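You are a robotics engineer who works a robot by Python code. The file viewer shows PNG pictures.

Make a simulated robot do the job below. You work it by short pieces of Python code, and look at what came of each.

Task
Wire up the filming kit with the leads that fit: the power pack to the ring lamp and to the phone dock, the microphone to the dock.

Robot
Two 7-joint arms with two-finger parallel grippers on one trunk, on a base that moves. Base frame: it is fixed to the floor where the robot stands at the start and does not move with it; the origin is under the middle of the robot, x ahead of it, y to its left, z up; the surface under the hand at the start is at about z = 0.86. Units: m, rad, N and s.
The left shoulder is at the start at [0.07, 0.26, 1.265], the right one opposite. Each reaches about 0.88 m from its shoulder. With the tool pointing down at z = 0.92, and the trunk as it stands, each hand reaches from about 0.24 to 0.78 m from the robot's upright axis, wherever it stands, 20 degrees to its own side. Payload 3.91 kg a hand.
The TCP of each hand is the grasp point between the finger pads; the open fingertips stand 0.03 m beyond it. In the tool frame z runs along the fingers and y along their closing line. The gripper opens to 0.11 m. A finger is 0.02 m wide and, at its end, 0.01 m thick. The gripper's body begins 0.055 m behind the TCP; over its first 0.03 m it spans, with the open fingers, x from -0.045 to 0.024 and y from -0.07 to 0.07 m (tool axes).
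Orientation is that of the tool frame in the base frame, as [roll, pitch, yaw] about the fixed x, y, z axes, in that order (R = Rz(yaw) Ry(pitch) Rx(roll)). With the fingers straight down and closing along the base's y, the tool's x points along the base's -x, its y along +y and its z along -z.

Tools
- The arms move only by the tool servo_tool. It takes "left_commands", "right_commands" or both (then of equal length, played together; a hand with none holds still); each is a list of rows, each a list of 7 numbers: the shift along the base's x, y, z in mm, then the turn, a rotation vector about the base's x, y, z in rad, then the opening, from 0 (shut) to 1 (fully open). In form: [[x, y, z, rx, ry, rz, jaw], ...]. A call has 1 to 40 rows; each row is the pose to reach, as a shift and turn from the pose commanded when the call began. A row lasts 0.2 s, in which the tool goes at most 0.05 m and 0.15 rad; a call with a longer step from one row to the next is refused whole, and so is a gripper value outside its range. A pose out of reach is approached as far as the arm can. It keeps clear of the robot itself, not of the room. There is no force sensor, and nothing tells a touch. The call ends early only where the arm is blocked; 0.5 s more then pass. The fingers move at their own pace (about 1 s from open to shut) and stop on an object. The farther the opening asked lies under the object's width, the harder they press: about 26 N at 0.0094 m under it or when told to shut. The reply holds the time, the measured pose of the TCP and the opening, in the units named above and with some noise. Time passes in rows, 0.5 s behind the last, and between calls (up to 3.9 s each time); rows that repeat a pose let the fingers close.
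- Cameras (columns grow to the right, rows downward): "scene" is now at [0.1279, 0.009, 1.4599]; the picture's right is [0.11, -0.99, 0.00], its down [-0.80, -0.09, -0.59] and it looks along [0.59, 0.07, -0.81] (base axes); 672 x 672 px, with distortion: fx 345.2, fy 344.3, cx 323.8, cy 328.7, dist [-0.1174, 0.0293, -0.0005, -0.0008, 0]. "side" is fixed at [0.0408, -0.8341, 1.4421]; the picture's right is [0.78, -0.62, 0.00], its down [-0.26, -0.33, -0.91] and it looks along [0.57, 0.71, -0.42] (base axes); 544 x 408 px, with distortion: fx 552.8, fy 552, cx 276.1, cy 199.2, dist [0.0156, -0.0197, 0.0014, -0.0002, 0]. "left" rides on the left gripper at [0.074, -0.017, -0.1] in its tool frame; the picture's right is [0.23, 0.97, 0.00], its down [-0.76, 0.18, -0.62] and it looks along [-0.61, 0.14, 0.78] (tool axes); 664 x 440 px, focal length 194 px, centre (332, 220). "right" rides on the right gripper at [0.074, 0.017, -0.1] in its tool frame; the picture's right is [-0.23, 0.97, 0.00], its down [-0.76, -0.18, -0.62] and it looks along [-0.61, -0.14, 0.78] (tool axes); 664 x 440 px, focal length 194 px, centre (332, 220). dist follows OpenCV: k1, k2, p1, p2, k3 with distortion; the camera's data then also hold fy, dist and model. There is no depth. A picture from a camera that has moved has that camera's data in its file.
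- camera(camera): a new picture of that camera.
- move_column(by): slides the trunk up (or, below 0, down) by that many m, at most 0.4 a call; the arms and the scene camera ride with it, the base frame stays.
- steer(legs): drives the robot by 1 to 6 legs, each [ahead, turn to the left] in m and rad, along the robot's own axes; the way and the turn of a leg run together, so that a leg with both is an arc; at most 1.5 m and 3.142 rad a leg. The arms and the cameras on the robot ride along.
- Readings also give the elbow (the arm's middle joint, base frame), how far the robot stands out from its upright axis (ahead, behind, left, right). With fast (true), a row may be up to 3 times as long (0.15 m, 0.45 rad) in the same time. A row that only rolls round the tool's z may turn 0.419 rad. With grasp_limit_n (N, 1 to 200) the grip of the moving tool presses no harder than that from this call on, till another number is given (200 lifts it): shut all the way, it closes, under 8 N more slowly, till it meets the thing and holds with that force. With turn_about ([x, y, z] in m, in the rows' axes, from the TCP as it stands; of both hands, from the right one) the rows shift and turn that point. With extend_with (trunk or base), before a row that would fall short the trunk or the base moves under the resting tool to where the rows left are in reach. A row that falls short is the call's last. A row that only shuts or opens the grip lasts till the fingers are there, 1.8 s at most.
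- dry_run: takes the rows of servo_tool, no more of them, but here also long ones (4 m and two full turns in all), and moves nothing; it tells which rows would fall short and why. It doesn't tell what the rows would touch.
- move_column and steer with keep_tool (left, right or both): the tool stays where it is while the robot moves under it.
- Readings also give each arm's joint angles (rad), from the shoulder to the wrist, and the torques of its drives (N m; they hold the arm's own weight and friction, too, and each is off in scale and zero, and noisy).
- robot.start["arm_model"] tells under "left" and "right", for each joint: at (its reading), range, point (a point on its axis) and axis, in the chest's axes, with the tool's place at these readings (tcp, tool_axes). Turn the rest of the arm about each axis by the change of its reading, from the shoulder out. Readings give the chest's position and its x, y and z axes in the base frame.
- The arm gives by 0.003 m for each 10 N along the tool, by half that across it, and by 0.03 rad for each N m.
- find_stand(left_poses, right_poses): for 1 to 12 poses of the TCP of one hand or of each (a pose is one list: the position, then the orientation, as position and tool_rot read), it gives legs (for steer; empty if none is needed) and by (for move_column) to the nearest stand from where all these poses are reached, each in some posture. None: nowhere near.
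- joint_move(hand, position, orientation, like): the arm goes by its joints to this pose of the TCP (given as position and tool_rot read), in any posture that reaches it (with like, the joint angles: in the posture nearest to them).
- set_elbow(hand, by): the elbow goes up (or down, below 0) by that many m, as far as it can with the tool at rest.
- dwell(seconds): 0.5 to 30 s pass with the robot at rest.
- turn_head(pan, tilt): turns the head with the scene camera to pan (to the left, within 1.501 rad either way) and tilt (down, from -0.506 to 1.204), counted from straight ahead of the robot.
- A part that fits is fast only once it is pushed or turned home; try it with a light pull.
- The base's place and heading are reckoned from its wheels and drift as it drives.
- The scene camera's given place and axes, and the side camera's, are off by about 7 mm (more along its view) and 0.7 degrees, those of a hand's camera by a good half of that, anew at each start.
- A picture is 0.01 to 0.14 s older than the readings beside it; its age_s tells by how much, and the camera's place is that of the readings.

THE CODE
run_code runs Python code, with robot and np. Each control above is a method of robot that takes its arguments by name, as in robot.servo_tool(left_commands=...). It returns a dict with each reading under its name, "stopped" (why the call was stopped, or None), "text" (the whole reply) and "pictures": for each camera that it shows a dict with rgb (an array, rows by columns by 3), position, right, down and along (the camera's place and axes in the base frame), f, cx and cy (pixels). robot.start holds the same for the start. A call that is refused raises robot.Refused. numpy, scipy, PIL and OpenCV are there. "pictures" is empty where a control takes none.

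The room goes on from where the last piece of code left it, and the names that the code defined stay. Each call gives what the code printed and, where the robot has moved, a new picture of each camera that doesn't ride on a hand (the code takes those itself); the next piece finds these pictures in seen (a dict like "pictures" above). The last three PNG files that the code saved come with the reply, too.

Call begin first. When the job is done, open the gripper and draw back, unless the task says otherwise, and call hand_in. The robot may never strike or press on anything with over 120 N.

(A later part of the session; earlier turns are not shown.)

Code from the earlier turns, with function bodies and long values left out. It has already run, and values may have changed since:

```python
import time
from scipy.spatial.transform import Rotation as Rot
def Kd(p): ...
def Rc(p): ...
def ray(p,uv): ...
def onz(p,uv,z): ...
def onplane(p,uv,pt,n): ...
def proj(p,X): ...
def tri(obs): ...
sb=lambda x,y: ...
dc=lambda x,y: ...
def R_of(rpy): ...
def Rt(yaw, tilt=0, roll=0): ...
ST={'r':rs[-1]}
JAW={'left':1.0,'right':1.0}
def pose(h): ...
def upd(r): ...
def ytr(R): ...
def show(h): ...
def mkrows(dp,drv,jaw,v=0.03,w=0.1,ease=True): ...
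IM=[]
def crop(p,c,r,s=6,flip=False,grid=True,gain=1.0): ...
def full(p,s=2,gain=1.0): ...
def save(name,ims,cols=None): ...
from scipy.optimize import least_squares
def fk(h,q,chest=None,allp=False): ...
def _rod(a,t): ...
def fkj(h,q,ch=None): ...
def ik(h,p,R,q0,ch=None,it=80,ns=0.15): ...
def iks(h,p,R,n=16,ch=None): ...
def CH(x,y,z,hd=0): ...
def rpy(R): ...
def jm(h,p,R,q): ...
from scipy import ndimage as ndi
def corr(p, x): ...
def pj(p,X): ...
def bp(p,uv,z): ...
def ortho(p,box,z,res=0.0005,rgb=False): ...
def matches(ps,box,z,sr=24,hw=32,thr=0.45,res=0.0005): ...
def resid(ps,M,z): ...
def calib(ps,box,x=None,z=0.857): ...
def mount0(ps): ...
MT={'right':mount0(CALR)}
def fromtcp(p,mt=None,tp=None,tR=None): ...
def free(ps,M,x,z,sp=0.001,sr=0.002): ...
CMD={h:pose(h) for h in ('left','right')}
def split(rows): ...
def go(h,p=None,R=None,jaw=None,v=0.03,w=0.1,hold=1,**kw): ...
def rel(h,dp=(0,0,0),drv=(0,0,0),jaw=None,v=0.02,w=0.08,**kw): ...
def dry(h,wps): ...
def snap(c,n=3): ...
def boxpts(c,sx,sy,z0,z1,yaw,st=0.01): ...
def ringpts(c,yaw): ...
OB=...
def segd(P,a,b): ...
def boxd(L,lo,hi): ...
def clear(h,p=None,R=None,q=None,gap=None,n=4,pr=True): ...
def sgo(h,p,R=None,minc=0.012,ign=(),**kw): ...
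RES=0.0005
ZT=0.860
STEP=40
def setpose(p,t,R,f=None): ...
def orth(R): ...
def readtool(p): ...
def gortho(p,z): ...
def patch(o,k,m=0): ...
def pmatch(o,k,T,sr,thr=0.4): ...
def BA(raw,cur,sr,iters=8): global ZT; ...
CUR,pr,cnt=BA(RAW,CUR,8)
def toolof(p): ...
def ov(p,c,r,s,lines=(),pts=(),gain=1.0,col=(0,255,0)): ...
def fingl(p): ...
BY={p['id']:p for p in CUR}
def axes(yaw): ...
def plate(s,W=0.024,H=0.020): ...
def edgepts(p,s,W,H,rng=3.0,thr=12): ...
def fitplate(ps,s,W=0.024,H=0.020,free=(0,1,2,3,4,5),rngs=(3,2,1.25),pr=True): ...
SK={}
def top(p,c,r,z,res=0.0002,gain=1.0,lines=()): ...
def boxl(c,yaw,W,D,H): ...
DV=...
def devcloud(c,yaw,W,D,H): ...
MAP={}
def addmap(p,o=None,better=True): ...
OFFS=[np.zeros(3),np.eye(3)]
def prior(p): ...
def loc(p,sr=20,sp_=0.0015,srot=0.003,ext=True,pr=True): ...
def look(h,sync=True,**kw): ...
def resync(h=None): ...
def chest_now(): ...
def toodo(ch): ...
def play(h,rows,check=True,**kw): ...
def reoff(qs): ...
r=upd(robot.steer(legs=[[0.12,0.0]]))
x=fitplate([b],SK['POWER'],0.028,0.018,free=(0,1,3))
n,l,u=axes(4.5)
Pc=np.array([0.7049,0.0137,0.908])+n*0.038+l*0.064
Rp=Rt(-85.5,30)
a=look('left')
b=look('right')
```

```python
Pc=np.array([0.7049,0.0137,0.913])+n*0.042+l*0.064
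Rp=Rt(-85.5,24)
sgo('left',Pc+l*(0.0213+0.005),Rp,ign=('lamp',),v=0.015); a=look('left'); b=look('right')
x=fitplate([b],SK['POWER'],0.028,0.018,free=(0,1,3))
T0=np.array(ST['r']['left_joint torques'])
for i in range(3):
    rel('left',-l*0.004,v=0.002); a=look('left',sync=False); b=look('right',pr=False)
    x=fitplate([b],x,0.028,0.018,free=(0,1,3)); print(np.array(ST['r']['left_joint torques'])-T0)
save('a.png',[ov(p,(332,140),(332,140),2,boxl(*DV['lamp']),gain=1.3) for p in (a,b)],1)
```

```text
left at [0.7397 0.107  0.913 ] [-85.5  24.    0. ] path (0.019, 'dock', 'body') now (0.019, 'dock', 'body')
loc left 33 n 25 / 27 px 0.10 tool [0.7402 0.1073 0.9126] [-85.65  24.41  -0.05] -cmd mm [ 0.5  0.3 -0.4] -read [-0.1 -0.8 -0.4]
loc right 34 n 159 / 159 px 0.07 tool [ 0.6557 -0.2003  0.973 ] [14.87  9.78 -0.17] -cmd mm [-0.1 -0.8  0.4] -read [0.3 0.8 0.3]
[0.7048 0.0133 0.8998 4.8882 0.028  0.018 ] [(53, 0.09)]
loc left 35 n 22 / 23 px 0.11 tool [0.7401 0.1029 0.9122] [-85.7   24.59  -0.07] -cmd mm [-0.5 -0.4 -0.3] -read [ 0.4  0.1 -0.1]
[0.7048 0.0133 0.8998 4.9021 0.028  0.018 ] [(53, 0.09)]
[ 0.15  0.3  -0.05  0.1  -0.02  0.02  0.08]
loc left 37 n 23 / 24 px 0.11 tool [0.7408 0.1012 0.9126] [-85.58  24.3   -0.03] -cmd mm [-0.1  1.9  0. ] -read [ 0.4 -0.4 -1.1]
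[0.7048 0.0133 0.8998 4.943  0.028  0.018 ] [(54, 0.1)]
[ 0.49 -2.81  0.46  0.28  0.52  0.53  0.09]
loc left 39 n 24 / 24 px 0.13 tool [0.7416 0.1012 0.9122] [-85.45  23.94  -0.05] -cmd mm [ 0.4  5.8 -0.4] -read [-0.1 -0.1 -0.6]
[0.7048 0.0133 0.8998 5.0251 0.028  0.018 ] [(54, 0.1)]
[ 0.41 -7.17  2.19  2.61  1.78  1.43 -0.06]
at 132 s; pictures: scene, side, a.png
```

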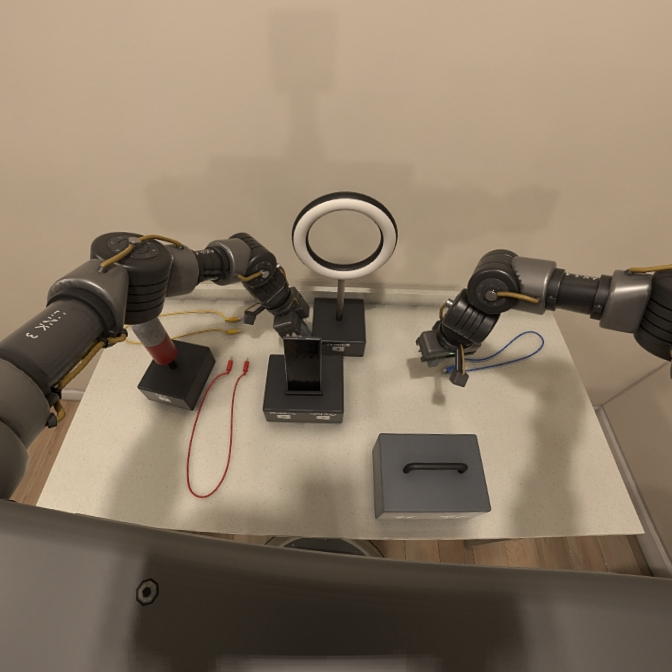

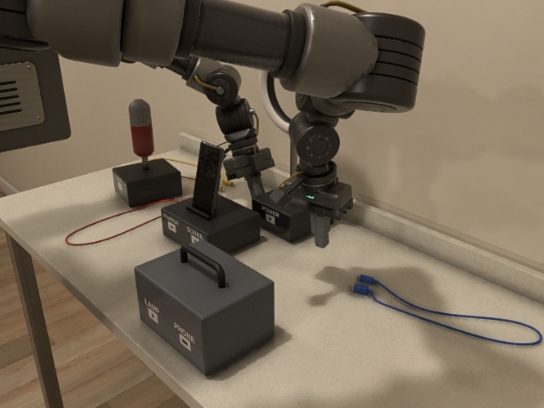

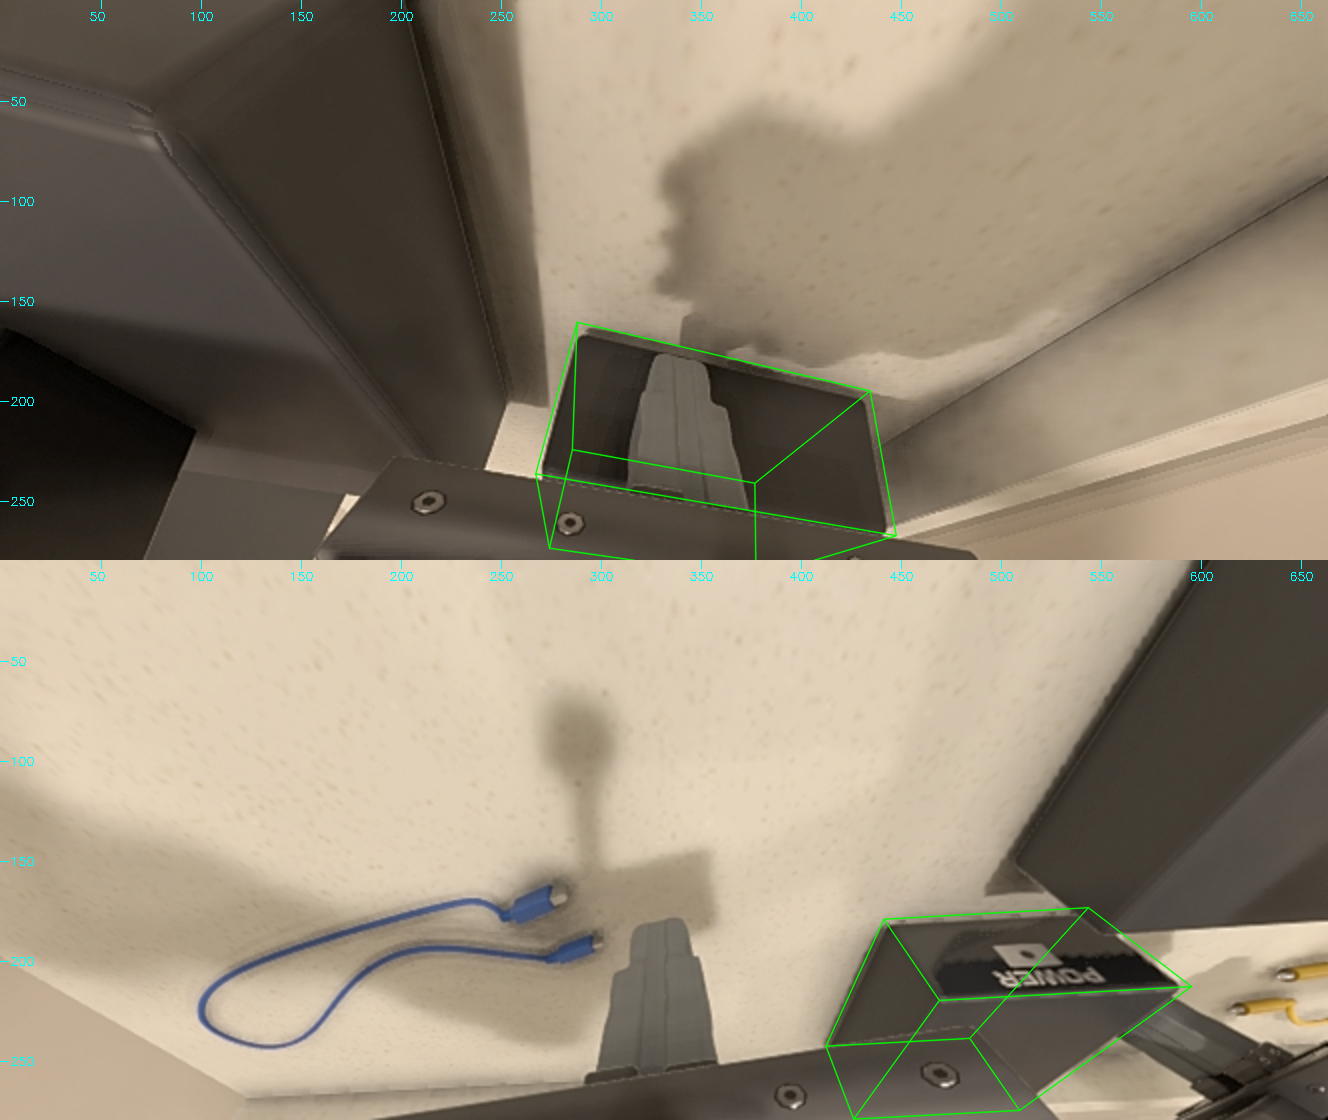

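```python
def force(h,T0,T=None,off=(0,0,0.025)):
    T=np.array(ST['r'][h+'_joint torques']) if T is None else T
    p,R,J,P=fkj(h,ST['r'][h+'_joint angles']);r=R@np.array(off)
    Jv=J[:3]+np.cross(J[3:].T,r).T;w=1/np.array([.6,.6,.5,.5,.12,.12,.12])
    return np.linalg.lstsq(Jv.T*w[:,None],(T-T0)*w,rcond=None)[0]
print(force('left',T0))
for i in range(6):
    rel('left',-l*0.002,v=0.002); a=look('left',sync=False); b=look('right',pr=False)
    x=fitplate([b],x,0.028,0.018,free=(0,1,3)); F=force('left',T0); print(F)
    if np.linalg.norm(F)>27 or abs(x[1]-0.0133)>0.001: break
```

```text
[ 0.0509 -9.7387  0.1215]
loc left 41 n 20 / 20 px 0.10 tool [0.7413 0.0985 0.9125] [-85.26  23.93  -0.02] -cmd mm [-0.   5.1 -0.1] -read [ 0.2 -0.4  0.6]
[0.705  0.0099 0.8998 6.112  0.028  0.018 ] [(54, 0.09)]
[ 0.7547 -9.2332 -0.1623]
at 133 s; pictures: scene, side
```

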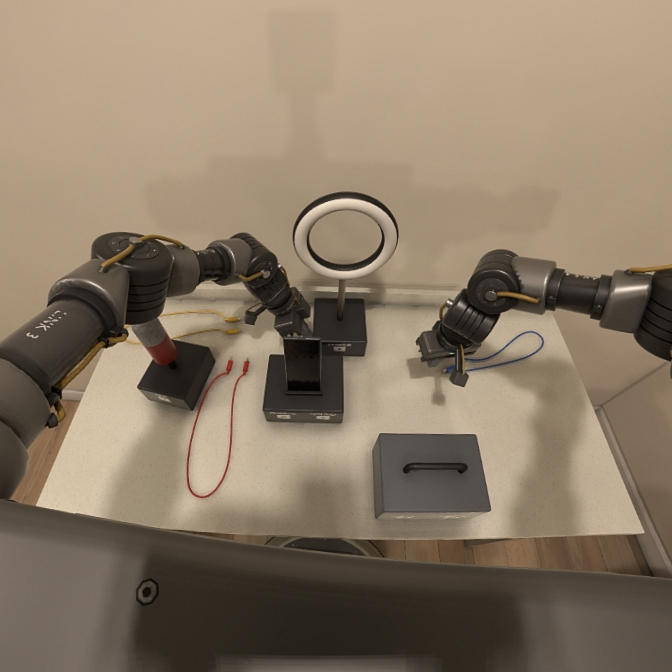

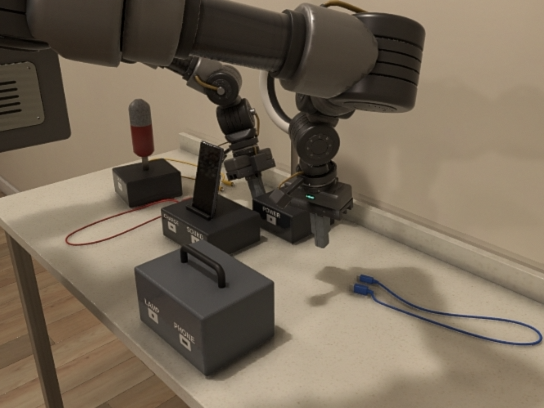

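```python
LAMP0=np.array([0.7049,0.0137,0])+axes(4.5)[0]*0.07
xp=x.copy();dx=np.array([0,-0.004,0,1.2,0,0])
for i in range(10):
    rel('left',-l*0.003,v=0.0015); b=look('right',pr=False)
    xn=fitplate([b],x+dx,0.028,0.018,free=(0,1,3),rngs=(3,3,2,1.25)); dx=0.5*dx+0.5*(xn-x); x=xn
    c=np.r_[x[:2],0]+axes(x[3])[0]*0.07; F=force('left',T0); print('  centre moved',(c-LAMP0)*1000,'F',F.round(1),[o for o in clear('left',pr=False) if o[1] not in('lamp',)][0])
    if np.linalg.norm(F)>25 or x[1]<-0.024 or x[3]>17: break
a=look('left',sync=False)
DV['lamp'][0]=x[:2];DV['lamp'][1]=x[3]
save('a.png',[ov(p,(332,140),(332,140),2,boxl(*DV['lamp']),gain=1.3) for p in (a,b)],1)
```

```text
[0.7053 0.0073 0.8998 6.9266 0.028  0.018 ] [(54, 0.1)]
  centre moved [ 0.1261 -3.4502  0.    ] F [ 0.9 -9.7  0.7] (0.018, 'dock', 'body')
[0.7056 0.0036 0.8998 8.2974 0.028  0.018 ] [(54, 0.1)]
  centre moved [ 0.1989 -5.53    0.    ] F [ 0.8 -9.9  0.1] (0.018, 'dock', 'body')
[ 0.7062 -0.0005  0.8998  8.9733  0.028   0.018 ] [(54, 0.1)]
  centre moved [ 0.6605 -8.7965  0.    ] F [  0.9 -10.1  -0.8] (0.016, 'ring', 'fore')
[ 0.7067 -0.0041  0.8998  9.9415  0.028   0.018 ] [(54, 0.11)]
  centre moved [  0.9232 -11.242    0.    ] F [  1.2 -10.6  -1.2] (0.013, 'ring', 'fore')
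[ 0.707  -0.0074  0.8998 10.8232  0.028   0.018 ] [(54, 0.15)]
  centre moved [  1.1205 -13.4224   0.    ] F [ 1.1 -9.5  0.5] (0.011, 'ring', 'fore')
[ 0.7079 -0.0121  0.8998 11.8472  0.028   0.018 ] [(55, 0.13)]
  centre moved [  1.7004 -16.8915   0.    ] F [ 1.6 -9.5 -0.7] (0.007, 'ring', 'fore')
[ 0.7082 -0.014   0.8998 12.141   0.028   0.018 ] [(55, 0.13)]
  centre moved [  1.9307 -18.5114   0.    ] F [  1.4 -10.1   0.5] (0.006, 'ring', 'fore')
[ 0.7091 -0.0191  0.8998 13.3086  0.028   0.018 ] [(55, 0.12)]
  centre moved [  2.5292 -22.1311   0.    ] F [ 2.1 -9.8 -0.2] (0.002, 'ring', 'fore')
[ 0.71   -0.0227  0.8998 14.1967  0.028   0.018 ] [(55, 0.11)]
  centre moved [  3.1302 -24.7341   0.    ] F [ 0.9 -8.7  1.1] (0.002, 'ring', 'fore')
[ 0.7102 -0.0242  0.8998 14.6318  0.028   0.018 ] [(55, 0.13)]
  centre moved [  3.2716 -25.7392   0.    ] F [  1.7 -10.5   0.3] (-0.001, 'ring', 'fore')
loc left 53 n 15 / 15 px 0.06 tool [0.7428 0.0705 0.9123] [-85.18  23.68  -0.11] -cmd mm [-0.9  7.  -0.3] -read [ 0.1 -0.5 -0. ]
at 141 s; pictures: scene, side, a.png
```

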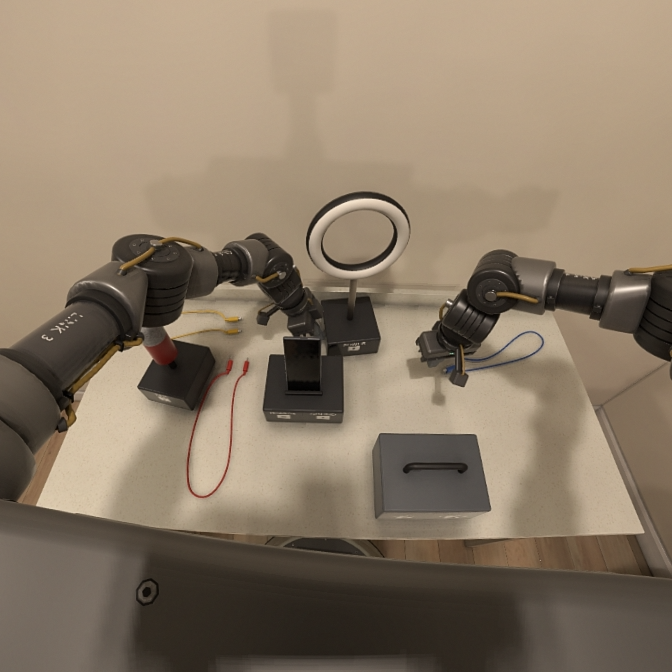

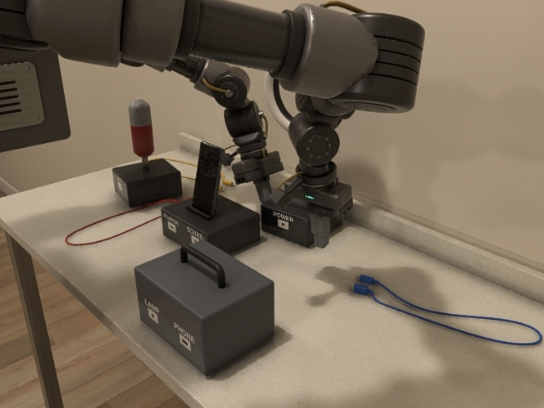

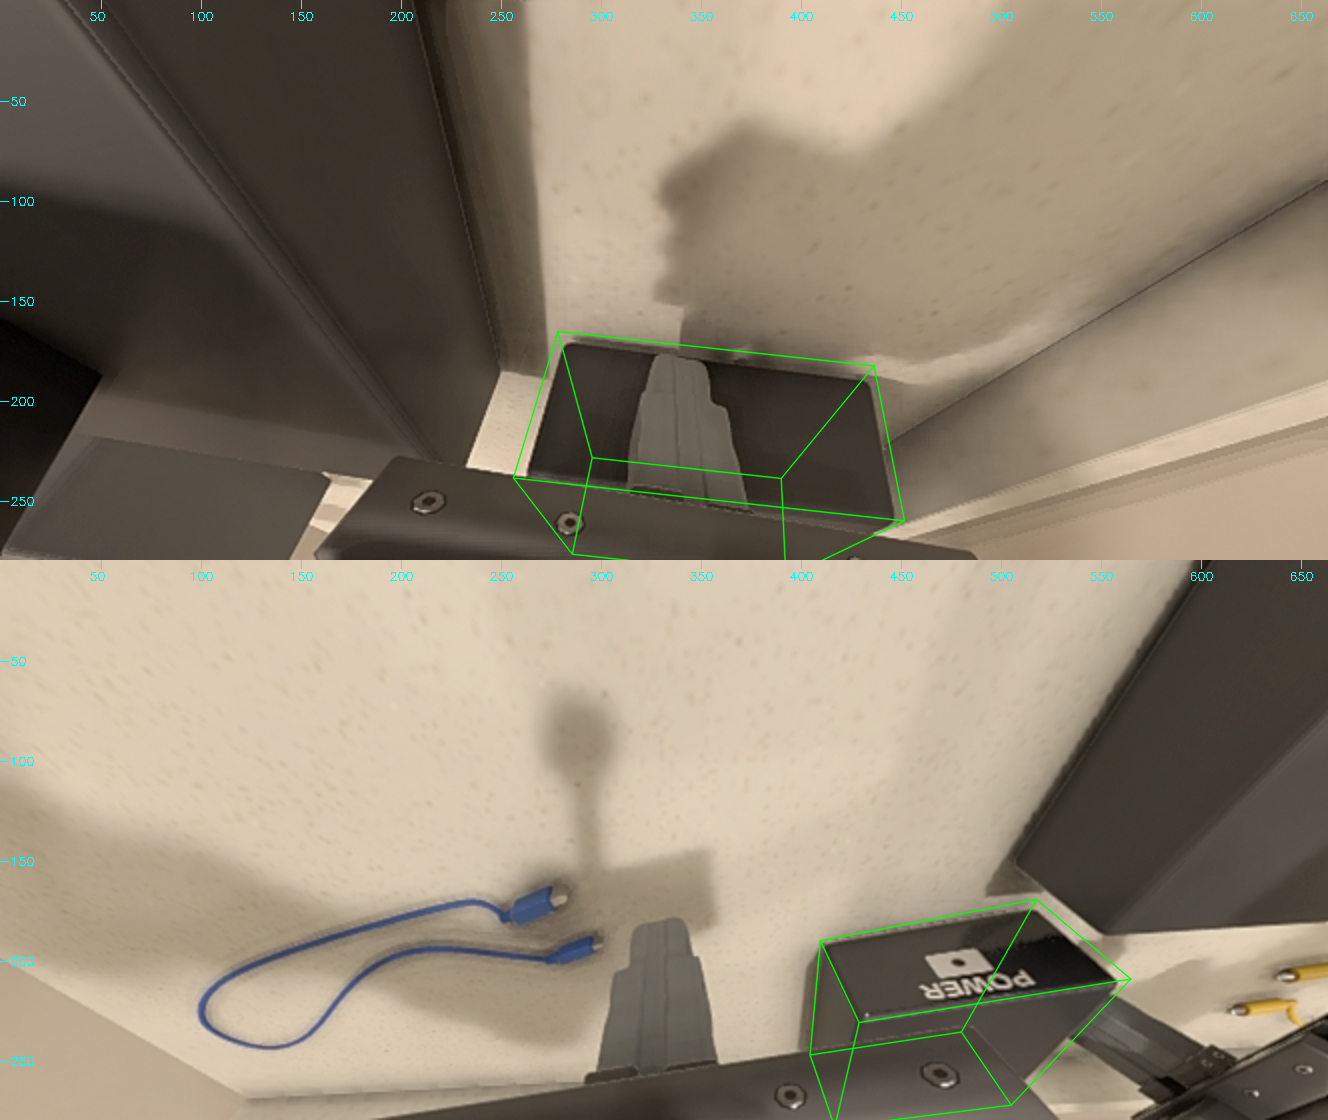

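```python
SK['POWER']=x.copy()
def setlamp(x):
    DV['lamp'][0]=x[:2];DV['lamp'][1]=x[3];OB['lamp']=devcloud(*DV['lamp']);c=np.r_[x[:2],0]+axes(x[3])[0]*0.07
    OB['stem']=boxpts(c,0.015,0.015,0.92,1.09,x[3]);OB['ring']=ringpts(c+[0,0,1.186],x[3])
setlamp(x)
rel('left',l*0.03,v=0.01)
sgo('left',[0.742,0.20,0.97],Rt(-84,20)); 
YV=[]
for p,R in [([0.745,0.26,0.96],Rt(-80,15)),([0.765,0.30,0.93],Rt(-70,15)),([0.735,0.29,0.93],Rt(-90,10))]:
    sgo('left',p,R,jaw=0.5); YV.append(look('left'))
show('left')
save('a.png',[crop(p,pj(p,[0.77,0.297,0.866])[0][0],(70,50),5) for p in YV],2)
```

```text
left at [0.742 0.2   0.97 ] [-84.  20.   0.] path (0.028, 'dock', 'body') now (0.054, 'mic', 'fore')
left at [0.745 0.26  0.96 ] [-80.  15.   0.] path (0.037, 'mic', 'fore') now (0.036, 'mic', 'fore')
loc left 54 n 58 / 59 px 0.10 tool [0.7449 0.2602 0.9606] [-79.62  15.05  -0.08] -cmd mm [-0.1  0.2  0.6] -read [ 0.4 -0.3  0.3]
left at [0.765 0.3   0.93 ] [-70.  15.   0.] path (0.013, 'mic', 'fore') now (0.014, 'mic', 'fore')
loc left 55 n 41 / 43 px 0.10 tool [0.7656 0.2994 0.9301] [-70.13  14.65  -0.16] -cmd mm [ 0.6 -0.6  0.1] -read [0.2 0.1 0.9]
left at [0.735 0.29  0.93 ] [-90.  10.   0.] path (0.016, 'mic', 'fore') now (0.017, 'mic', 'fore')
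loc left 56 n 55 / 58 px 0.12 tool [0.7349 0.2909 0.9304] [-89.96   9.77   0.21] -cmd mm [-0.1  0.9  0.4] -read [-0.1 -0.2  0.8]
left [0.7332 0.2931 0.9294] ytr [-89.86   9.97   0.09] gap 0.055 q [1.36, 0.415, -2.11, 0.951, -0.829, 0.314, 0.677] elb [0.5348, 0.3897, 1.3241]
at 149 s; pictures: scene, side, a.png
```

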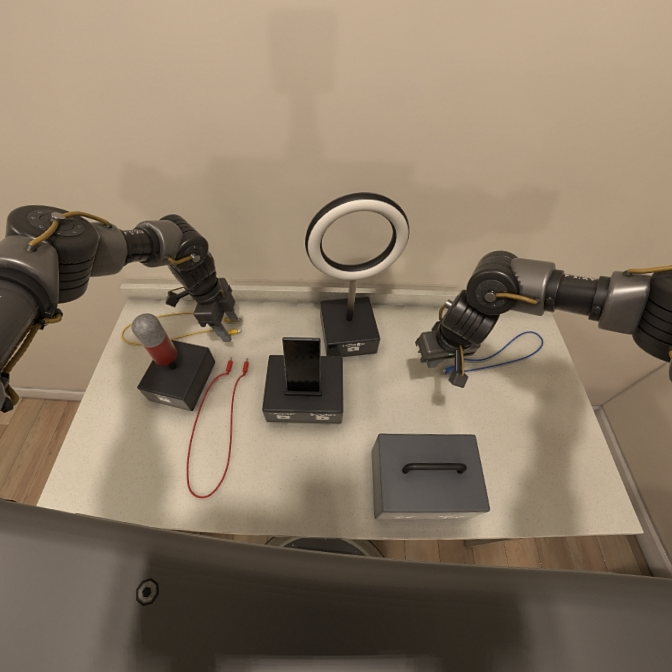

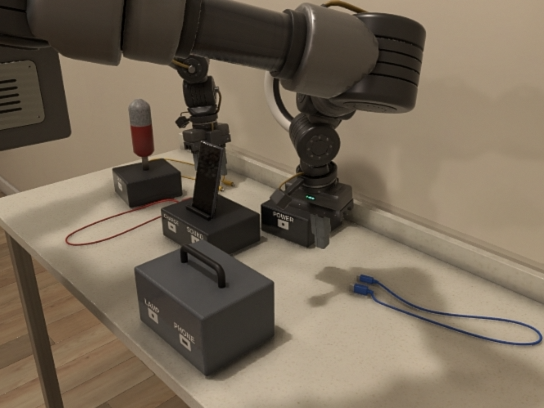

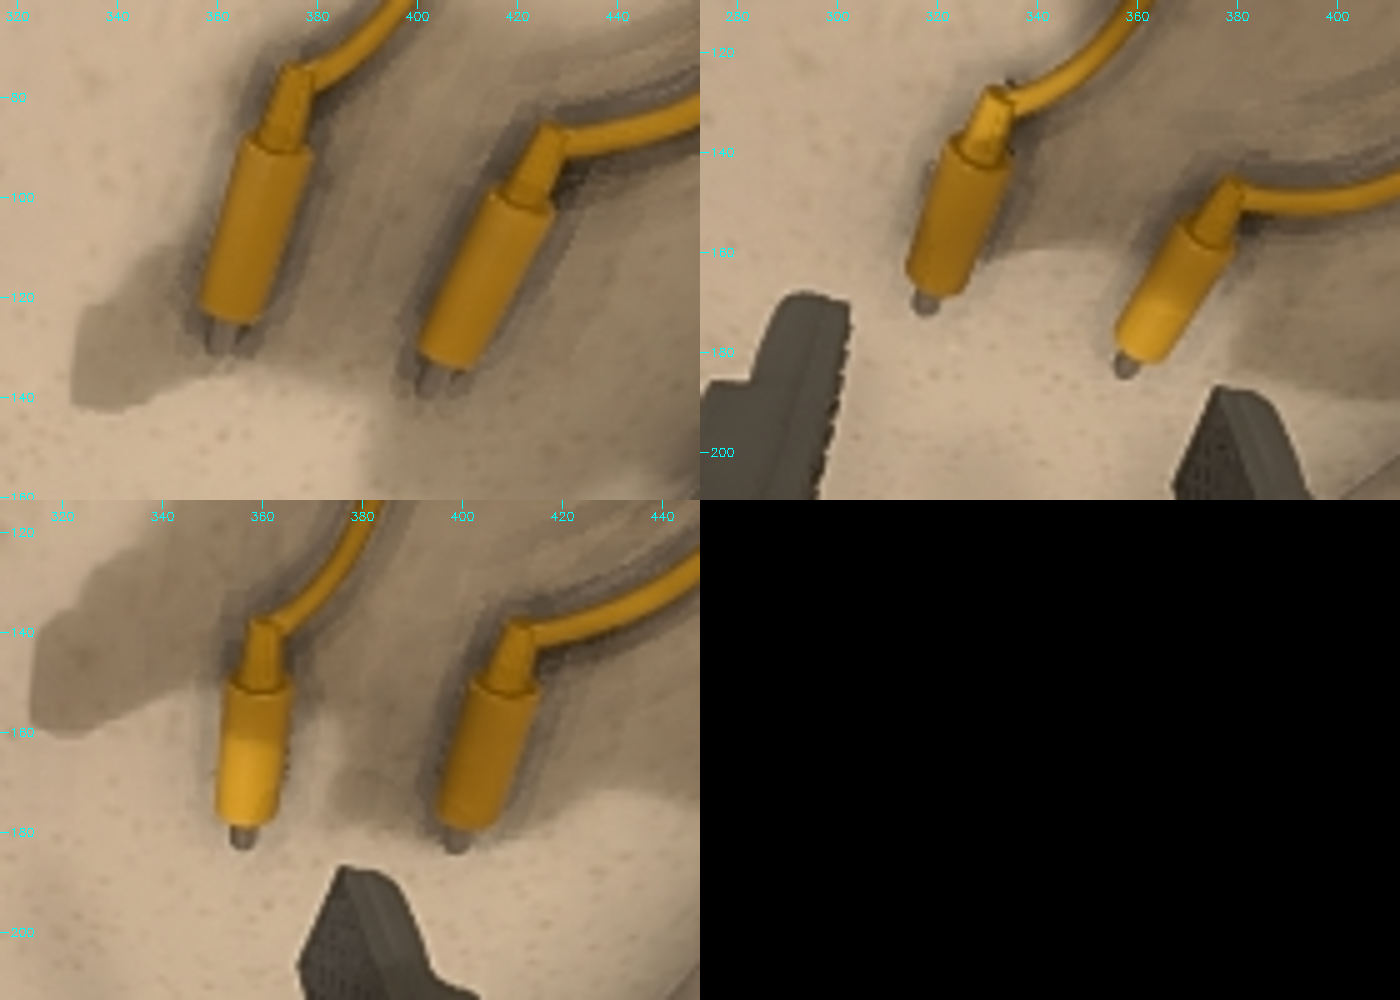

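```python
from scipy.spatial import ConvexHull
PD={'Y':dict(col='y',shape='cyl',d=[0.026,0.012,0.012,0.010],pin=(0.009,0.0055,0.0055)),
    'R':dict(col='r',shape='cyl',d=[0.026,0.012,0.012,0.010],pin=(0.013,0.0035,0.0035)),
    'A':dict(col='b',shape='box',d=[0.027,0.016,0.008,0.010],pin=(0.010,0.012,0.0045)),
    'C':dict(col='b',shape='box',d=[0.026,0.012,0.0065,0.010],pin=(0.007,0.0083,0.0025))}
_t=np.linspace(0,2*np.pi,25)[:-1]
def sect(x,w,h,shape):
    if shape=='cyl': return np.c_[np.full(24,x),w/2*np.cos(_t),h/2*np.sin(_t)]
    r=min(w,h)*0.18;c,s=np.cos(_t+.13),np.sin(_t+.13);return np.c_[np.full(24,x),np.sign(c)*(w/2-r)+r*c,np.sign(s)*(h/2-r)+r*s]
def parts(k,d=None):
    D=PD[k];L,w,h,Lr=D['d'] if d is None else d
    if D['shape']=='cyl': h=w
    b=0.0007
    body=np.vstack([sect(0,w-2*b,h-2*b,D['shape']),sect(-b,w,h,D['shape']),sect(-L+b,w,h,D['shape']),sect(-L,w-2*b,h-2*b,D['shape'])])
    r0=D.get('r0',0.0068);r1=D.get('r1',0.0048)
    rel_=np.vstack([sect(-L,r0,r0,'cyl'),sect(-L-Lr,r1,r1,'cyl')])
    pin=np.vstack([sect(0,*D['pin'][1:],D['shape']),sect(D['pin'][0],*D['pin'][1:],D['shape'])])
    return body,rel_,pin
def PR(s): return Rot.from_euler('ZYX',[s[3],-s[4],s[5]],degrees=True).as_matrix()
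def toS(t,R):
    e=Rot.from_matrix(R).as_euler('ZYX',degrees=True);return np.r_[t,e[0],-e[1],e[2]]
def hull(U): return U[ConvexHull(U).vertices]
def sdist(Q,U):
    d=np.roll(Q,-1,0)-Q;n=np.c_[d[:,1],-d[:,0]];n/=np.linalg.norm(n,axis=1)[:,None]+1e-12
    return ((U[:,None]-Q[None])*n[None]).sum(2).max(1)
def chroma(p,col):
    a=p['rgb'].astype(np.float32);R_,G_,B_=a[...,0],a[...,1],a[...,2]
    return {'y':0.45*R_+0.45*G_-1.1*B_,'r':R_-1.15*G_,'b':B_-0.75*R_}[col]
def fingh(p):
    tp,tR=toolof(p);g=p['gap']/2+0.0006;out=[]
    for s in(-1,1):
        for (z0,z1,th) in((0.0,0.03,0.0105),(-0.05,0.001,0.018)):
            V=np.array([[x_,s*(g+y_),z_] for x_ in(-.0103,.0103) for y_ in(0,th) for z_ in(z0,z1)]);out.append(hull(pj(p,V@tR.T+tp)[0]))
    return out
def pedges(p,k,s,d,rng,occ):
    c=chroma(p,PD[k]['col']);R=PR(s);Hs=[hull(pj(p,P@R.T+s[:3])[0]) for P in parts(k,d)[:2]];out=[]
    tail=pj(p,R@[-d[0]-d[3],0,0]+s[:3])[0][0];sc=p['f']/pj(p,s[:3])[1][0]
    for j,Q in enumerate(Hs):
        C=np.vstack([Q,Q[:1]]);cl=np.r_[0,np.cumsum(np.linalg.norm(np.diff(C,axis=0),axis=1))];ts_=np.arange(0,cl[-1],0.8)
        at=lambda t:np.c_[np.interp(t%cl[-1],cl,C[:,0]),np.interp(t%cl[-1],cl,C[:,1])]
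        P=at(ts_);T=at(ts_+.6)-at(ts_-.6);N=np.c_[T[:,1],-T[:,0]];N/=np.linalg.norm(N,axis=1)[:,None]
        ok=(sdist(Hs[1-j],P)>1.2)&(np.linalg.norm(P-tail,axis=1)>0.0055*sc)&(P.min(1)>4)&(P[:,0]<659)
        for O in occ: ok&=sdist(O,P)>1.5
        ts=np.arange(-rng-1,rng+1.01,0.25)
        for P0,nn in zip(P[ok],N[ok]):
            S=P0+ts[:,None]*nn;v=ndi.map_coordinates(c,[S[:,1],S[:,0]],order=1);gr=-ndi.gaussian_filter1d(v,2,order=1)*4;m=4+np.argmax(gr[4:-4])
            if gr[m]<7 or gr[m]<gr[m-1] or gr[m]<gr[m+1]: continue
            out.append((j,*(P0+(ts[m]+0.25*0.5*(gr[m-1]-gr[m+1])/(gr[m-1]-2*gr[m]+gr[m+1]-1e-9))*nn)))
    return np.array(out).reshape(-1,3)
def fitplug(ps,k,s,free=(0,1,3),rngs=(4,3,2,1.5),occ=None,pr=True,pri=None):
    x=np.r_[s[:6],PD[k]['d']].astype(float);x00=x.copy();free=list(free);xs=np.array([1e-3]*3+[2,2,2]+[1e-3]*4)
    OC=[fingh(p) if 'gap' in p else [] for p in ps] if occ is None else occ
    for rng in rngs:
        E=[pedges(p,k,x[:6],x[6:],rng,o) for p,o in zip(ps,OC)]
        def f(v,sep=False):
            y=x.copy();y[free]=v;R=PR(y);Ps=[P@R.T+y[:3] for P in parts(k,y[6:])[:2]];r=[]
            for p,e in zip(ps,E):
                r.append(np.concatenate([sdist(hull(pj(p,Ps[j])[0]),e[e[:,0]==j,1:])*(1 if j==0 else .7) for j in(0,1)]))
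            if sep: return r
            return np.concatenate(r+[((y-x00)/xs*(0.02 if pri is None else pri))[free]])
        o=least_squares(f,x[free],loss='soft_l1',f_scale=0.3,x_scale=xs[free],diff_step=None,max_nfev=25);x[free]=o.x
    if pr: print(k,x[:6],(x[6:]*1000).round(1),[(len(r),round(float(np.median(np.abs(r))),2)) for r in f(o.x,True) if len(r)])
    return x
def plugl(p,k,s):
    R=PR(s);out=[]
    for P in parts(k,s[6:] if len(s)>6 else None):
        W=P@R.T+s[:3];v=ConvexHull(pj(p,W)[0]).vertices;out.append(W[np.r_[v,v[0]]])
    return out
def ovp(p,k,s,r=(30,30),sc=8,extra=(),gain=1.2): return ov(p,pj(p,PR(s)@[-0.012,0,0]+s[:3])[0][0],r,sc,plugl(p,k,s)+list(extra),gain=gain)
t0=time.time()
vs=YV+[BY[17],BY[15]]
Y1=fitplug(vs,'Y',[0.754,0.279,0.866,-78,0,0],free=(0,1,2,3,4,6,7));Y2=fitplug(YV+[BY[15]],'Y',[0.794,0.289,0.866,-76,0,0],free=(0,1,2,3,4,6,7))
vr=[BY[15],BY[16],BY[17],BY[14]]
R1=fitplug(vr,'R',[0.665,0.2355,0.866,2,0,0],free=(0,1,2,3,4,6,7));R2=fitplug(vr,'R',[0.663,0.2765,0.866,2,0,0],free=(0,1,2,3,4,6,7))
vb=[BY[i] for i in(1,2,3,4,5,6,7,9,10)]
BA_=fitplug(vb,'A',[0.689,-0.255,0.868,113,0,90],free=(0,1,2,3,4,5,6,7,8));BC=fitplug(vb,'C',[0.724,-0.236,0.866,113,0,90],free=(0,1,2,3,4,5,6,7,8))
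print(time.time()-t0)
save('a.png',[ovp(YV[0],'Y',Y1),ovp(BY[17],'Y',Y1),ovp(BY[15],'Y',Y2),ovp(BY[16],'R',R1),ovp(BY[17],'R',R2,(40,40),6),ovp(BY[4],'A',BA_),ovp(BY[3],'A',BA_),ovp(BY[4],'C',BC),ovp(BY[2],'C',BC,(40,40),6)],3)
```

```text
Y [  0.7553   0.2801   0.866  -76.2081   0.9671   0.    ] [25.9 11.3 12.  10. ] [(127, 0.07), (101, 0.08), (98, 0.1), (70, 0.26), (54, 0.2)]
Y [  0.7953   0.2902   0.8662 -76.1508   0.8156   0.    ] [26.1 11.2 12.  10. ] [(127, 0.06), (96, 0.06), (102, 0.07), (48, 0.22)]
R [ 0.6642  0.2354  0.8658  2.5602 -0.8615  0.    ] [26.1 11.3 12.  10. ] [(73, 0.09), (114, 0.07), (172, 0.1), (58, 0.11)]
R [ 0.6622  0.2764  0.8661  2.8046 -0.3421  0.    ] [25.9 11.2 12.  10. ] [(70, 0.07), (111, 0.07), (156, 0.06), (58, 0.07)]
A [  0.6892  -0.2558   0.8685 113.7258  -2.478   89.5956] [24.2 15.5  8.9 10. ] [(66, 0.68), (165, 0.15), (106, 0.21), (94, 0.26), (74, 0.21), (83, 0.27), (76, 0.39), (113, 0.27), (128, 0.16)]
C [  0.7246  -0.2369   0.8661 113.4876  -1.7898  94.3173] [24.1  9.3  8.8 10. ] [(59, 0.25), (139, 0.1), (90, 0.16), (74, 0.35), (66, 0.27), (70, 0.6), (70, 0.46), (115, 0.13), (123, 0.17)]
12.419569492340088
at 149 s; pictures: a.png
```

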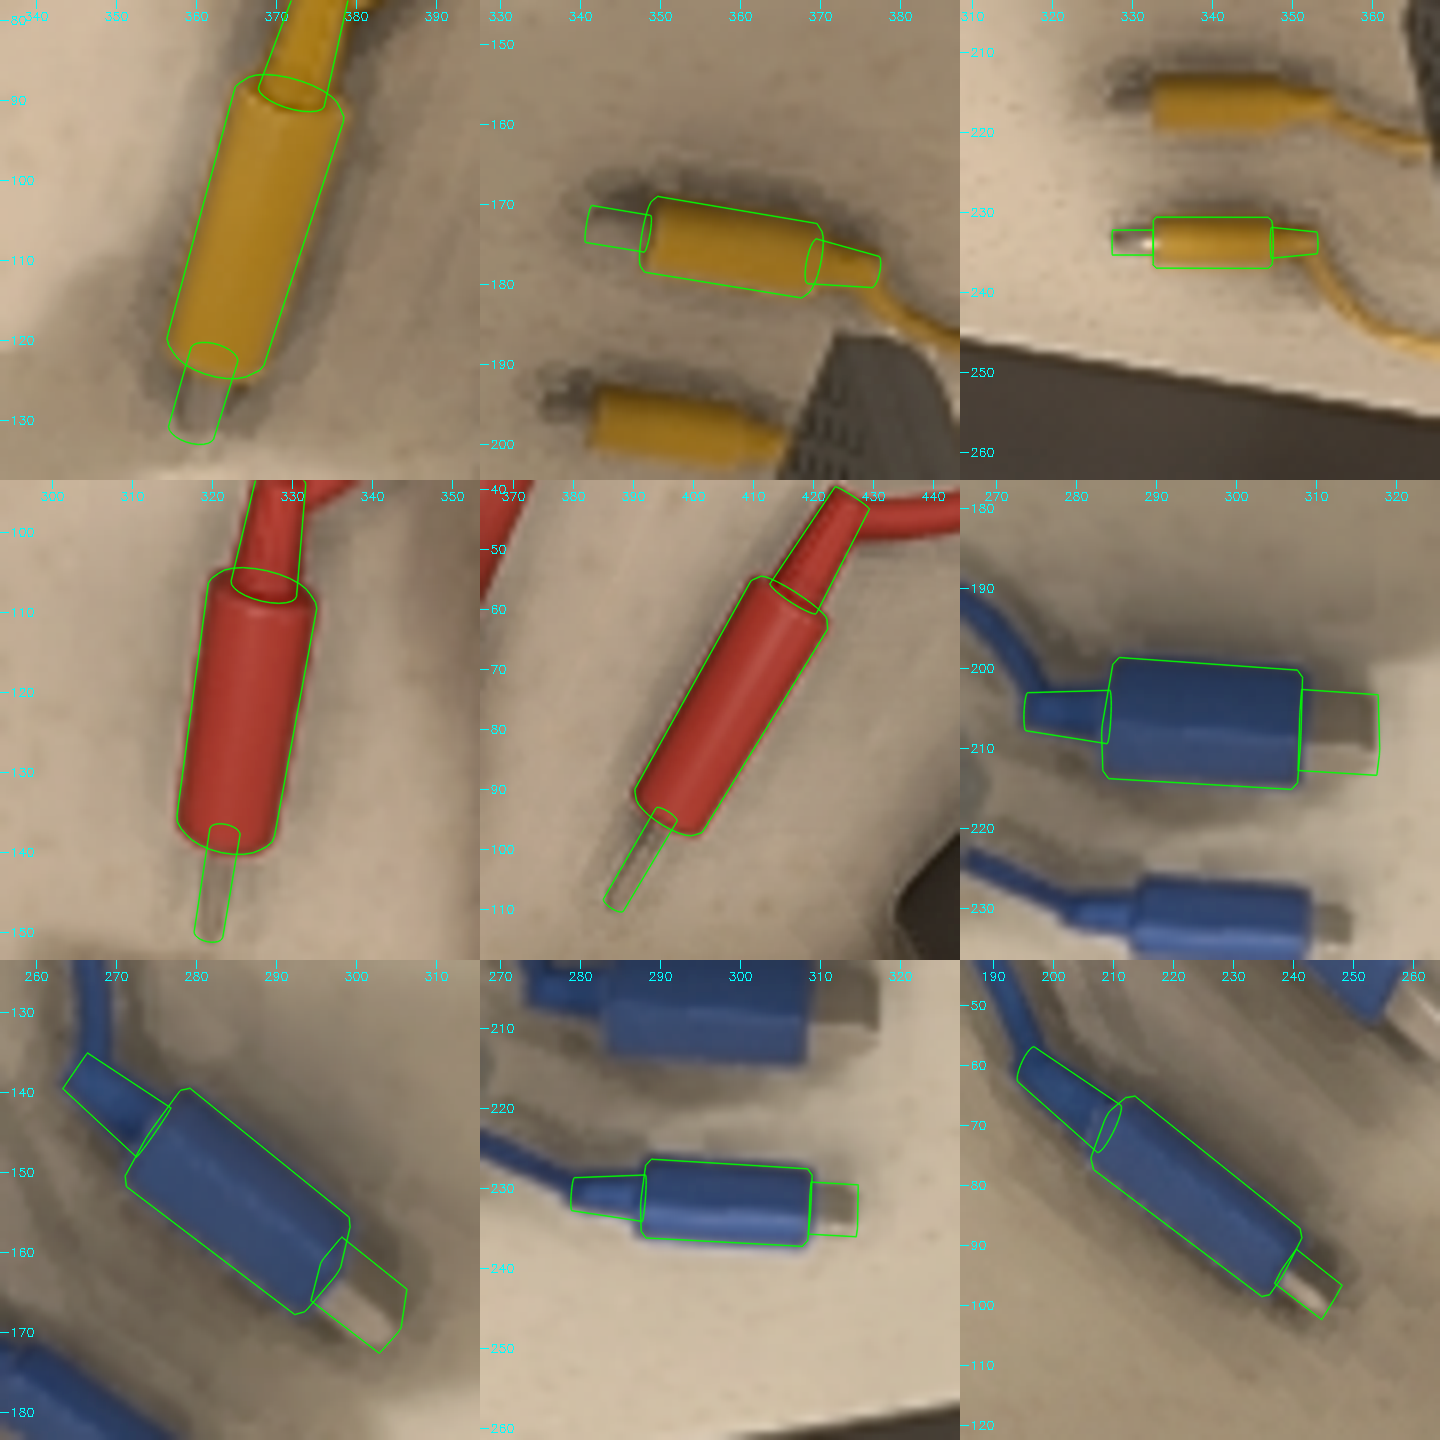

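```python
PD['Y']['d']=[0.026,0.0113,0.0113,0.010];PD['R']['d']=[0.026,0.0113,0.0113,0.010]
sgo('left',[0.735,0.27,0.99],Rt(-80,8))
sgo('right',[0.68,-0.33,1.06],Rt(40,10))
r=upd(robot.steer(legs=[[0.07,0.0]],keep_tool='both')); print(r['robot x, y, heading'],r['chest position']); resync()
a=look('left',sr=30,sp_=0.01,srot=0.01);b=look('right',sr=30,sp_=0.01,srot=0.01);reoff([q for q in(a,b) if q['n']>8])
show('left');show('right')
def grasp_pose(s,tilt=15,clr=0.0012,ahead=0.0035):
    n_,_,u_=axes(s[3]);t=np.radians(tilt)
    z=ZT+clr+0.03*np.cos(t)+0.01*np.sin(abs(t));fw=0.03*np.sin(t)+0.01*np.cos(t)+ahead
    p=np.array(s[:3])-n_*fw;p[2]=z;return p,Rt(s[3],tilt)
for tl in(5,15):
    p,R=grasp_pose(Y1,tl);q=ik('left',p,R,ST['r']['left_joint angles'],it=15,ns=0)[0];clear('left',p,R,q,0.028)
```

```text
left at [0.735 0.27  0.99 ] [-80.   8.  -0.] path (0.033, 'mic', 'fore') now (0.047, 'mic', 'cam')
right at [ 0.68 -0.33  1.06] [40. 10.  0.] path (0.1, 'pack', 'cam') now (0.168, 'wall', 'body')
[0.1889, 0.0003, -0.003] [0.1908, 0.0001, 1.4146]
loc left 57 n 84 / 87 px 0.10 tool [0.7355 0.2691 0.9897] [-80.26   8.21  -0.02] -cmd mm [-0.3  1.4  0.7] -read [-0.4  1.   0.5]
loc right 58 n 137 / 137 px 0.05 tool [ 0.6794 -0.3314  1.0582] [40.19 10.35 -0.12] -cmd mm [1.5 1.3 0.3] -read [ 1.2  1.  -0. ]
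offs [0.0008 0.0006 0.    ] -0.11202404365203199
left [0.7349 0.2695 0.989 ] ytr [-80.08   8.37  -0.03] gap 0.055 q [1.452, 0.616, -1.981, 1.513, -0.96, 0.002, 1.066] elb [0.5813, 0.4538, 1.3642]
right [ 0.678  -0.3309  1.0579] ytr [40.28 10.37 -0.2 ] gap 0.0 q [1.48, 0.922, -1.792, 1.915, -1.136, -0.201, 1.819] elb [0.5114, -0.5443, 1.3825]
clear left [(0.015, 'mic', 'fore'), (0.017, 'micbase', 'body'), (0.042, 'wall', 'body'), (0.078, 'dock', 'body')]
clear left [(-0.002, 'mic', 'fore'), (0.011, 'micbase', 'body'), (0.045, 'wall', 'body'), (0.091, 'dock', 'body')]
at 155 s; pictures: scene, side
```

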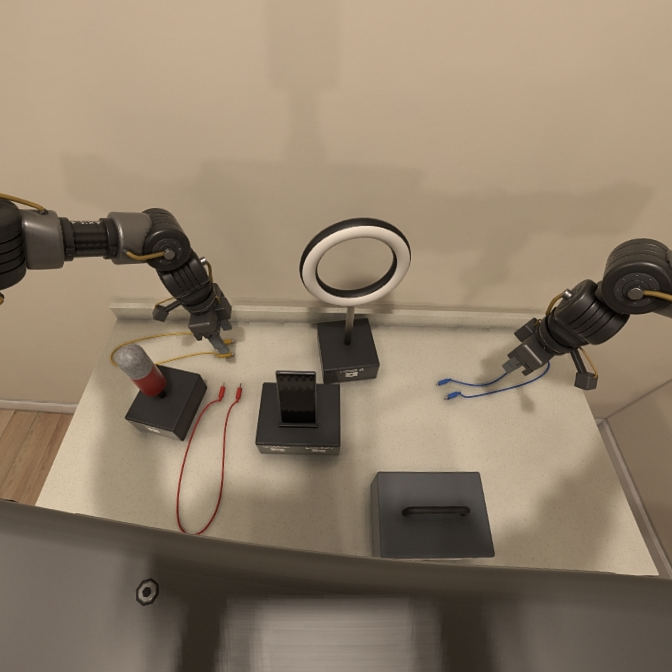

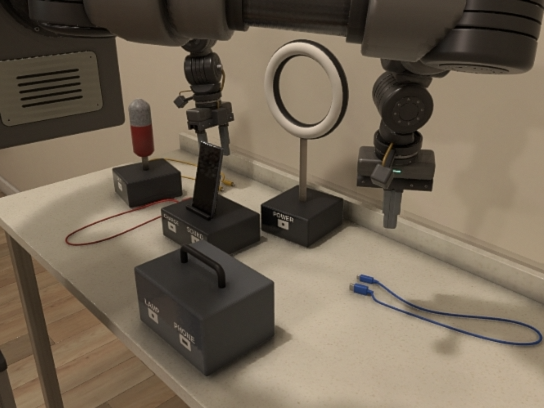

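```python
p,R=grasp_pose(Y1,3,clr=0.002,ahead=0.003)
sgo('left',p+[0,0,0.04],R,jaw=0.25); a=look('left')
sgo('left',p+[0,0,0.012],R,v=0.01); a=look('left'); 
Y1=fitplug([a]+YV,'Y',Y1,free=(0,1,2,3))
sgo('left',p,R,v=0.006,minc=0.008); a=look('left',sync=False); show('left')
save('a.png',[ovp(a,'Y',Y1,(70,50),6,fingl(a))])
```

```text
left at [0.7518 0.2943 0.9322] [-76.21   3.     0.  ] path (0.041, 'mic', 'fore') now (0.04, 'mic', 'fore')
loc left 59 n 43 / 47 px 0.09 tool [0.7517 0.2944 0.9322] [-76.08   3.26   0.08] -cmd mm [-0.1  0.1  0. ] -read [ 0.1 -1.1 -0. ]
left at [0.7518 0.2943 0.9042] [-76.21   3.     0.  ] path (0.025, 'mic', 'fore') now (0.024, 'mic', 'fore')
loc left 60 n 27 / 31 px 0.10 tool [0.7522 0.2937 0.904 ] [-76.06   2.83   0.11] -cmd mm [ 0.3 -0.6 -0.2] -read [ 0.4 -0.5  0.3]
Y [  0.7552   0.2804   0.8666 -76.1675   0.9671   0.    ] [26.  11.3 11.3 10. ] [(107, 0.08), (127, 0.07), (101, 0.08), (98, 0.09)]
left at [0.7518 0.2943 0.8922] [-76.21   3.     0.  ] path (0.018, 'mic', 'fore') now (0.019, 'mic', 'fore')
loc left 61 n 24 / 26 px 0.09 tool [0.7522 0.2958 0.8924] [-76.52   2.81  -0.39] -cmd mm [0.4 1.5 0.2] -read [-0.  -0.2 -0.5]
left [0.751  0.2963 0.8929] ytr [-76.55   2.92  -0.43] gap 0.0278 q [1.276, 0.478, -2.03, 1.141, -0.888, 0.028, 0.96] elb [0.5892, 0.4108, 1.3006]
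at 159 s; pictures: scene, side, a.png
```

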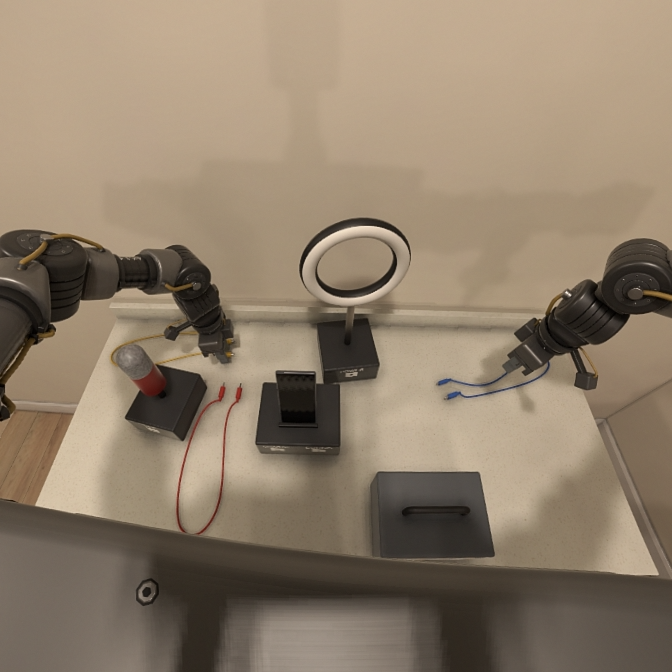

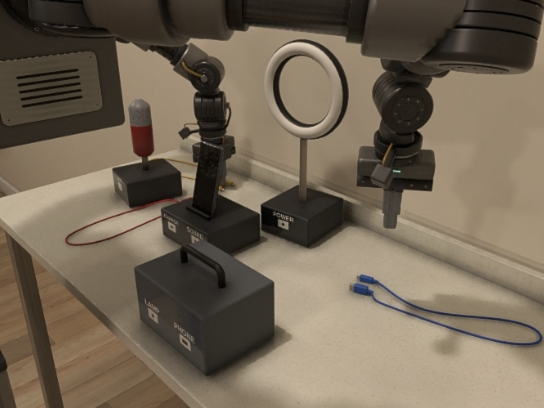

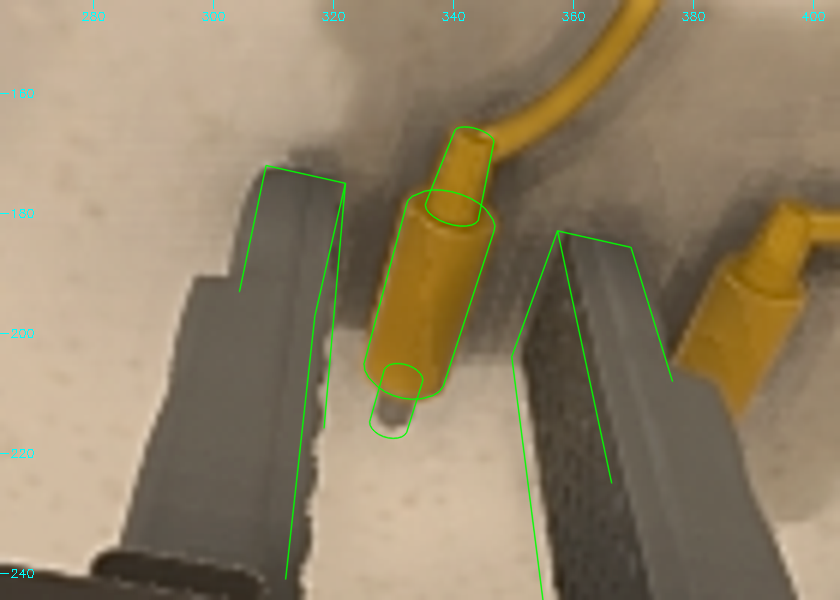

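```python
def grip(h,j,n=5,**kw):
    r=play(h,[[0,0,0,0,0,0,j]]*n,check=False,**kw); print(h,'gap',r[h+'_finger_gap']); return r
grip('left',0.0); a=look('left',sync=False)
s=fitplug([a],'Y',Y1,free=(0,1,3))
sgo('left',CMD['left'][0]+[0,-0.005,0.05],v=0.01); b=look('left')
sgo('left',[0.74,0.27,1.12],v=0.02); c=look('left'); print(c['gap'])
def inhand(p,s):
    tp,tR=p['T'];return tR.T@(s[:3]-tp),tR.T@PR(s)
def held(p,G):
    tp,tR=p['T'] if isinstance(p,dict) else p;return toS(tp+tR@G[0],tR@G[1])
G=inhand(a,s);print(G)
save('a.png',[ovp(p,'Y',held(p,G),(50,40),5) for p in(a,b,c)]);save('b.png',full(c))
```

```text
left gap 0.0107
loc left 62 n 27 / 30 px 0.10 tool [0.7513 0.2956 0.8923] [-76.52   2.8   -0.38] -cmd mm [-0.5  1.3  0.1] -read [ 0.5 -0.9  0.5]
Y [  0.7546   0.2802   0.8666 -76.8551   0.9671   0.    ] [26.  11.3 11.3 10. ] [(21, 0.13)]
left at [0.7518 0.2893 0.9422] [-76.21   3.     0.  ] path (0.032, 'mic', 'fore') now (0.042, 'wall', 'body')
loc left 63 n 53 / 57 px 0.09 tool [0.7521 0.2902 0.9423] [-76.52   2.72  -0.39] -cmd mm [0.3 0.9 0.1] -read [-0.7 -1.   0.4]
left at [0.74 0.27 1.12] [-76.52   2.72  -0.39] path (0.043, 'wall', 'body') now (0.055, 'wall', 'body')
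loc left 64 n 76 / 78 px 0.07 tool [0.7393 0.2687 1.1211] [-76.6    2.59  -0.37] -cmd mm [-0.7 -1.3  1.1] -read [-0.3 -1.9  0.7]
0.0107
(array([-0.0144, -0.0002,  0.0265]), array([[-0.9995, -0.0062, -0.0319],
       [-0.006 ,  1.    , -0.0065],
       [ 0.032 , -0.0063, -0.9995]]))
at 165 s; pictures: scene, side, a.png, b.png
```

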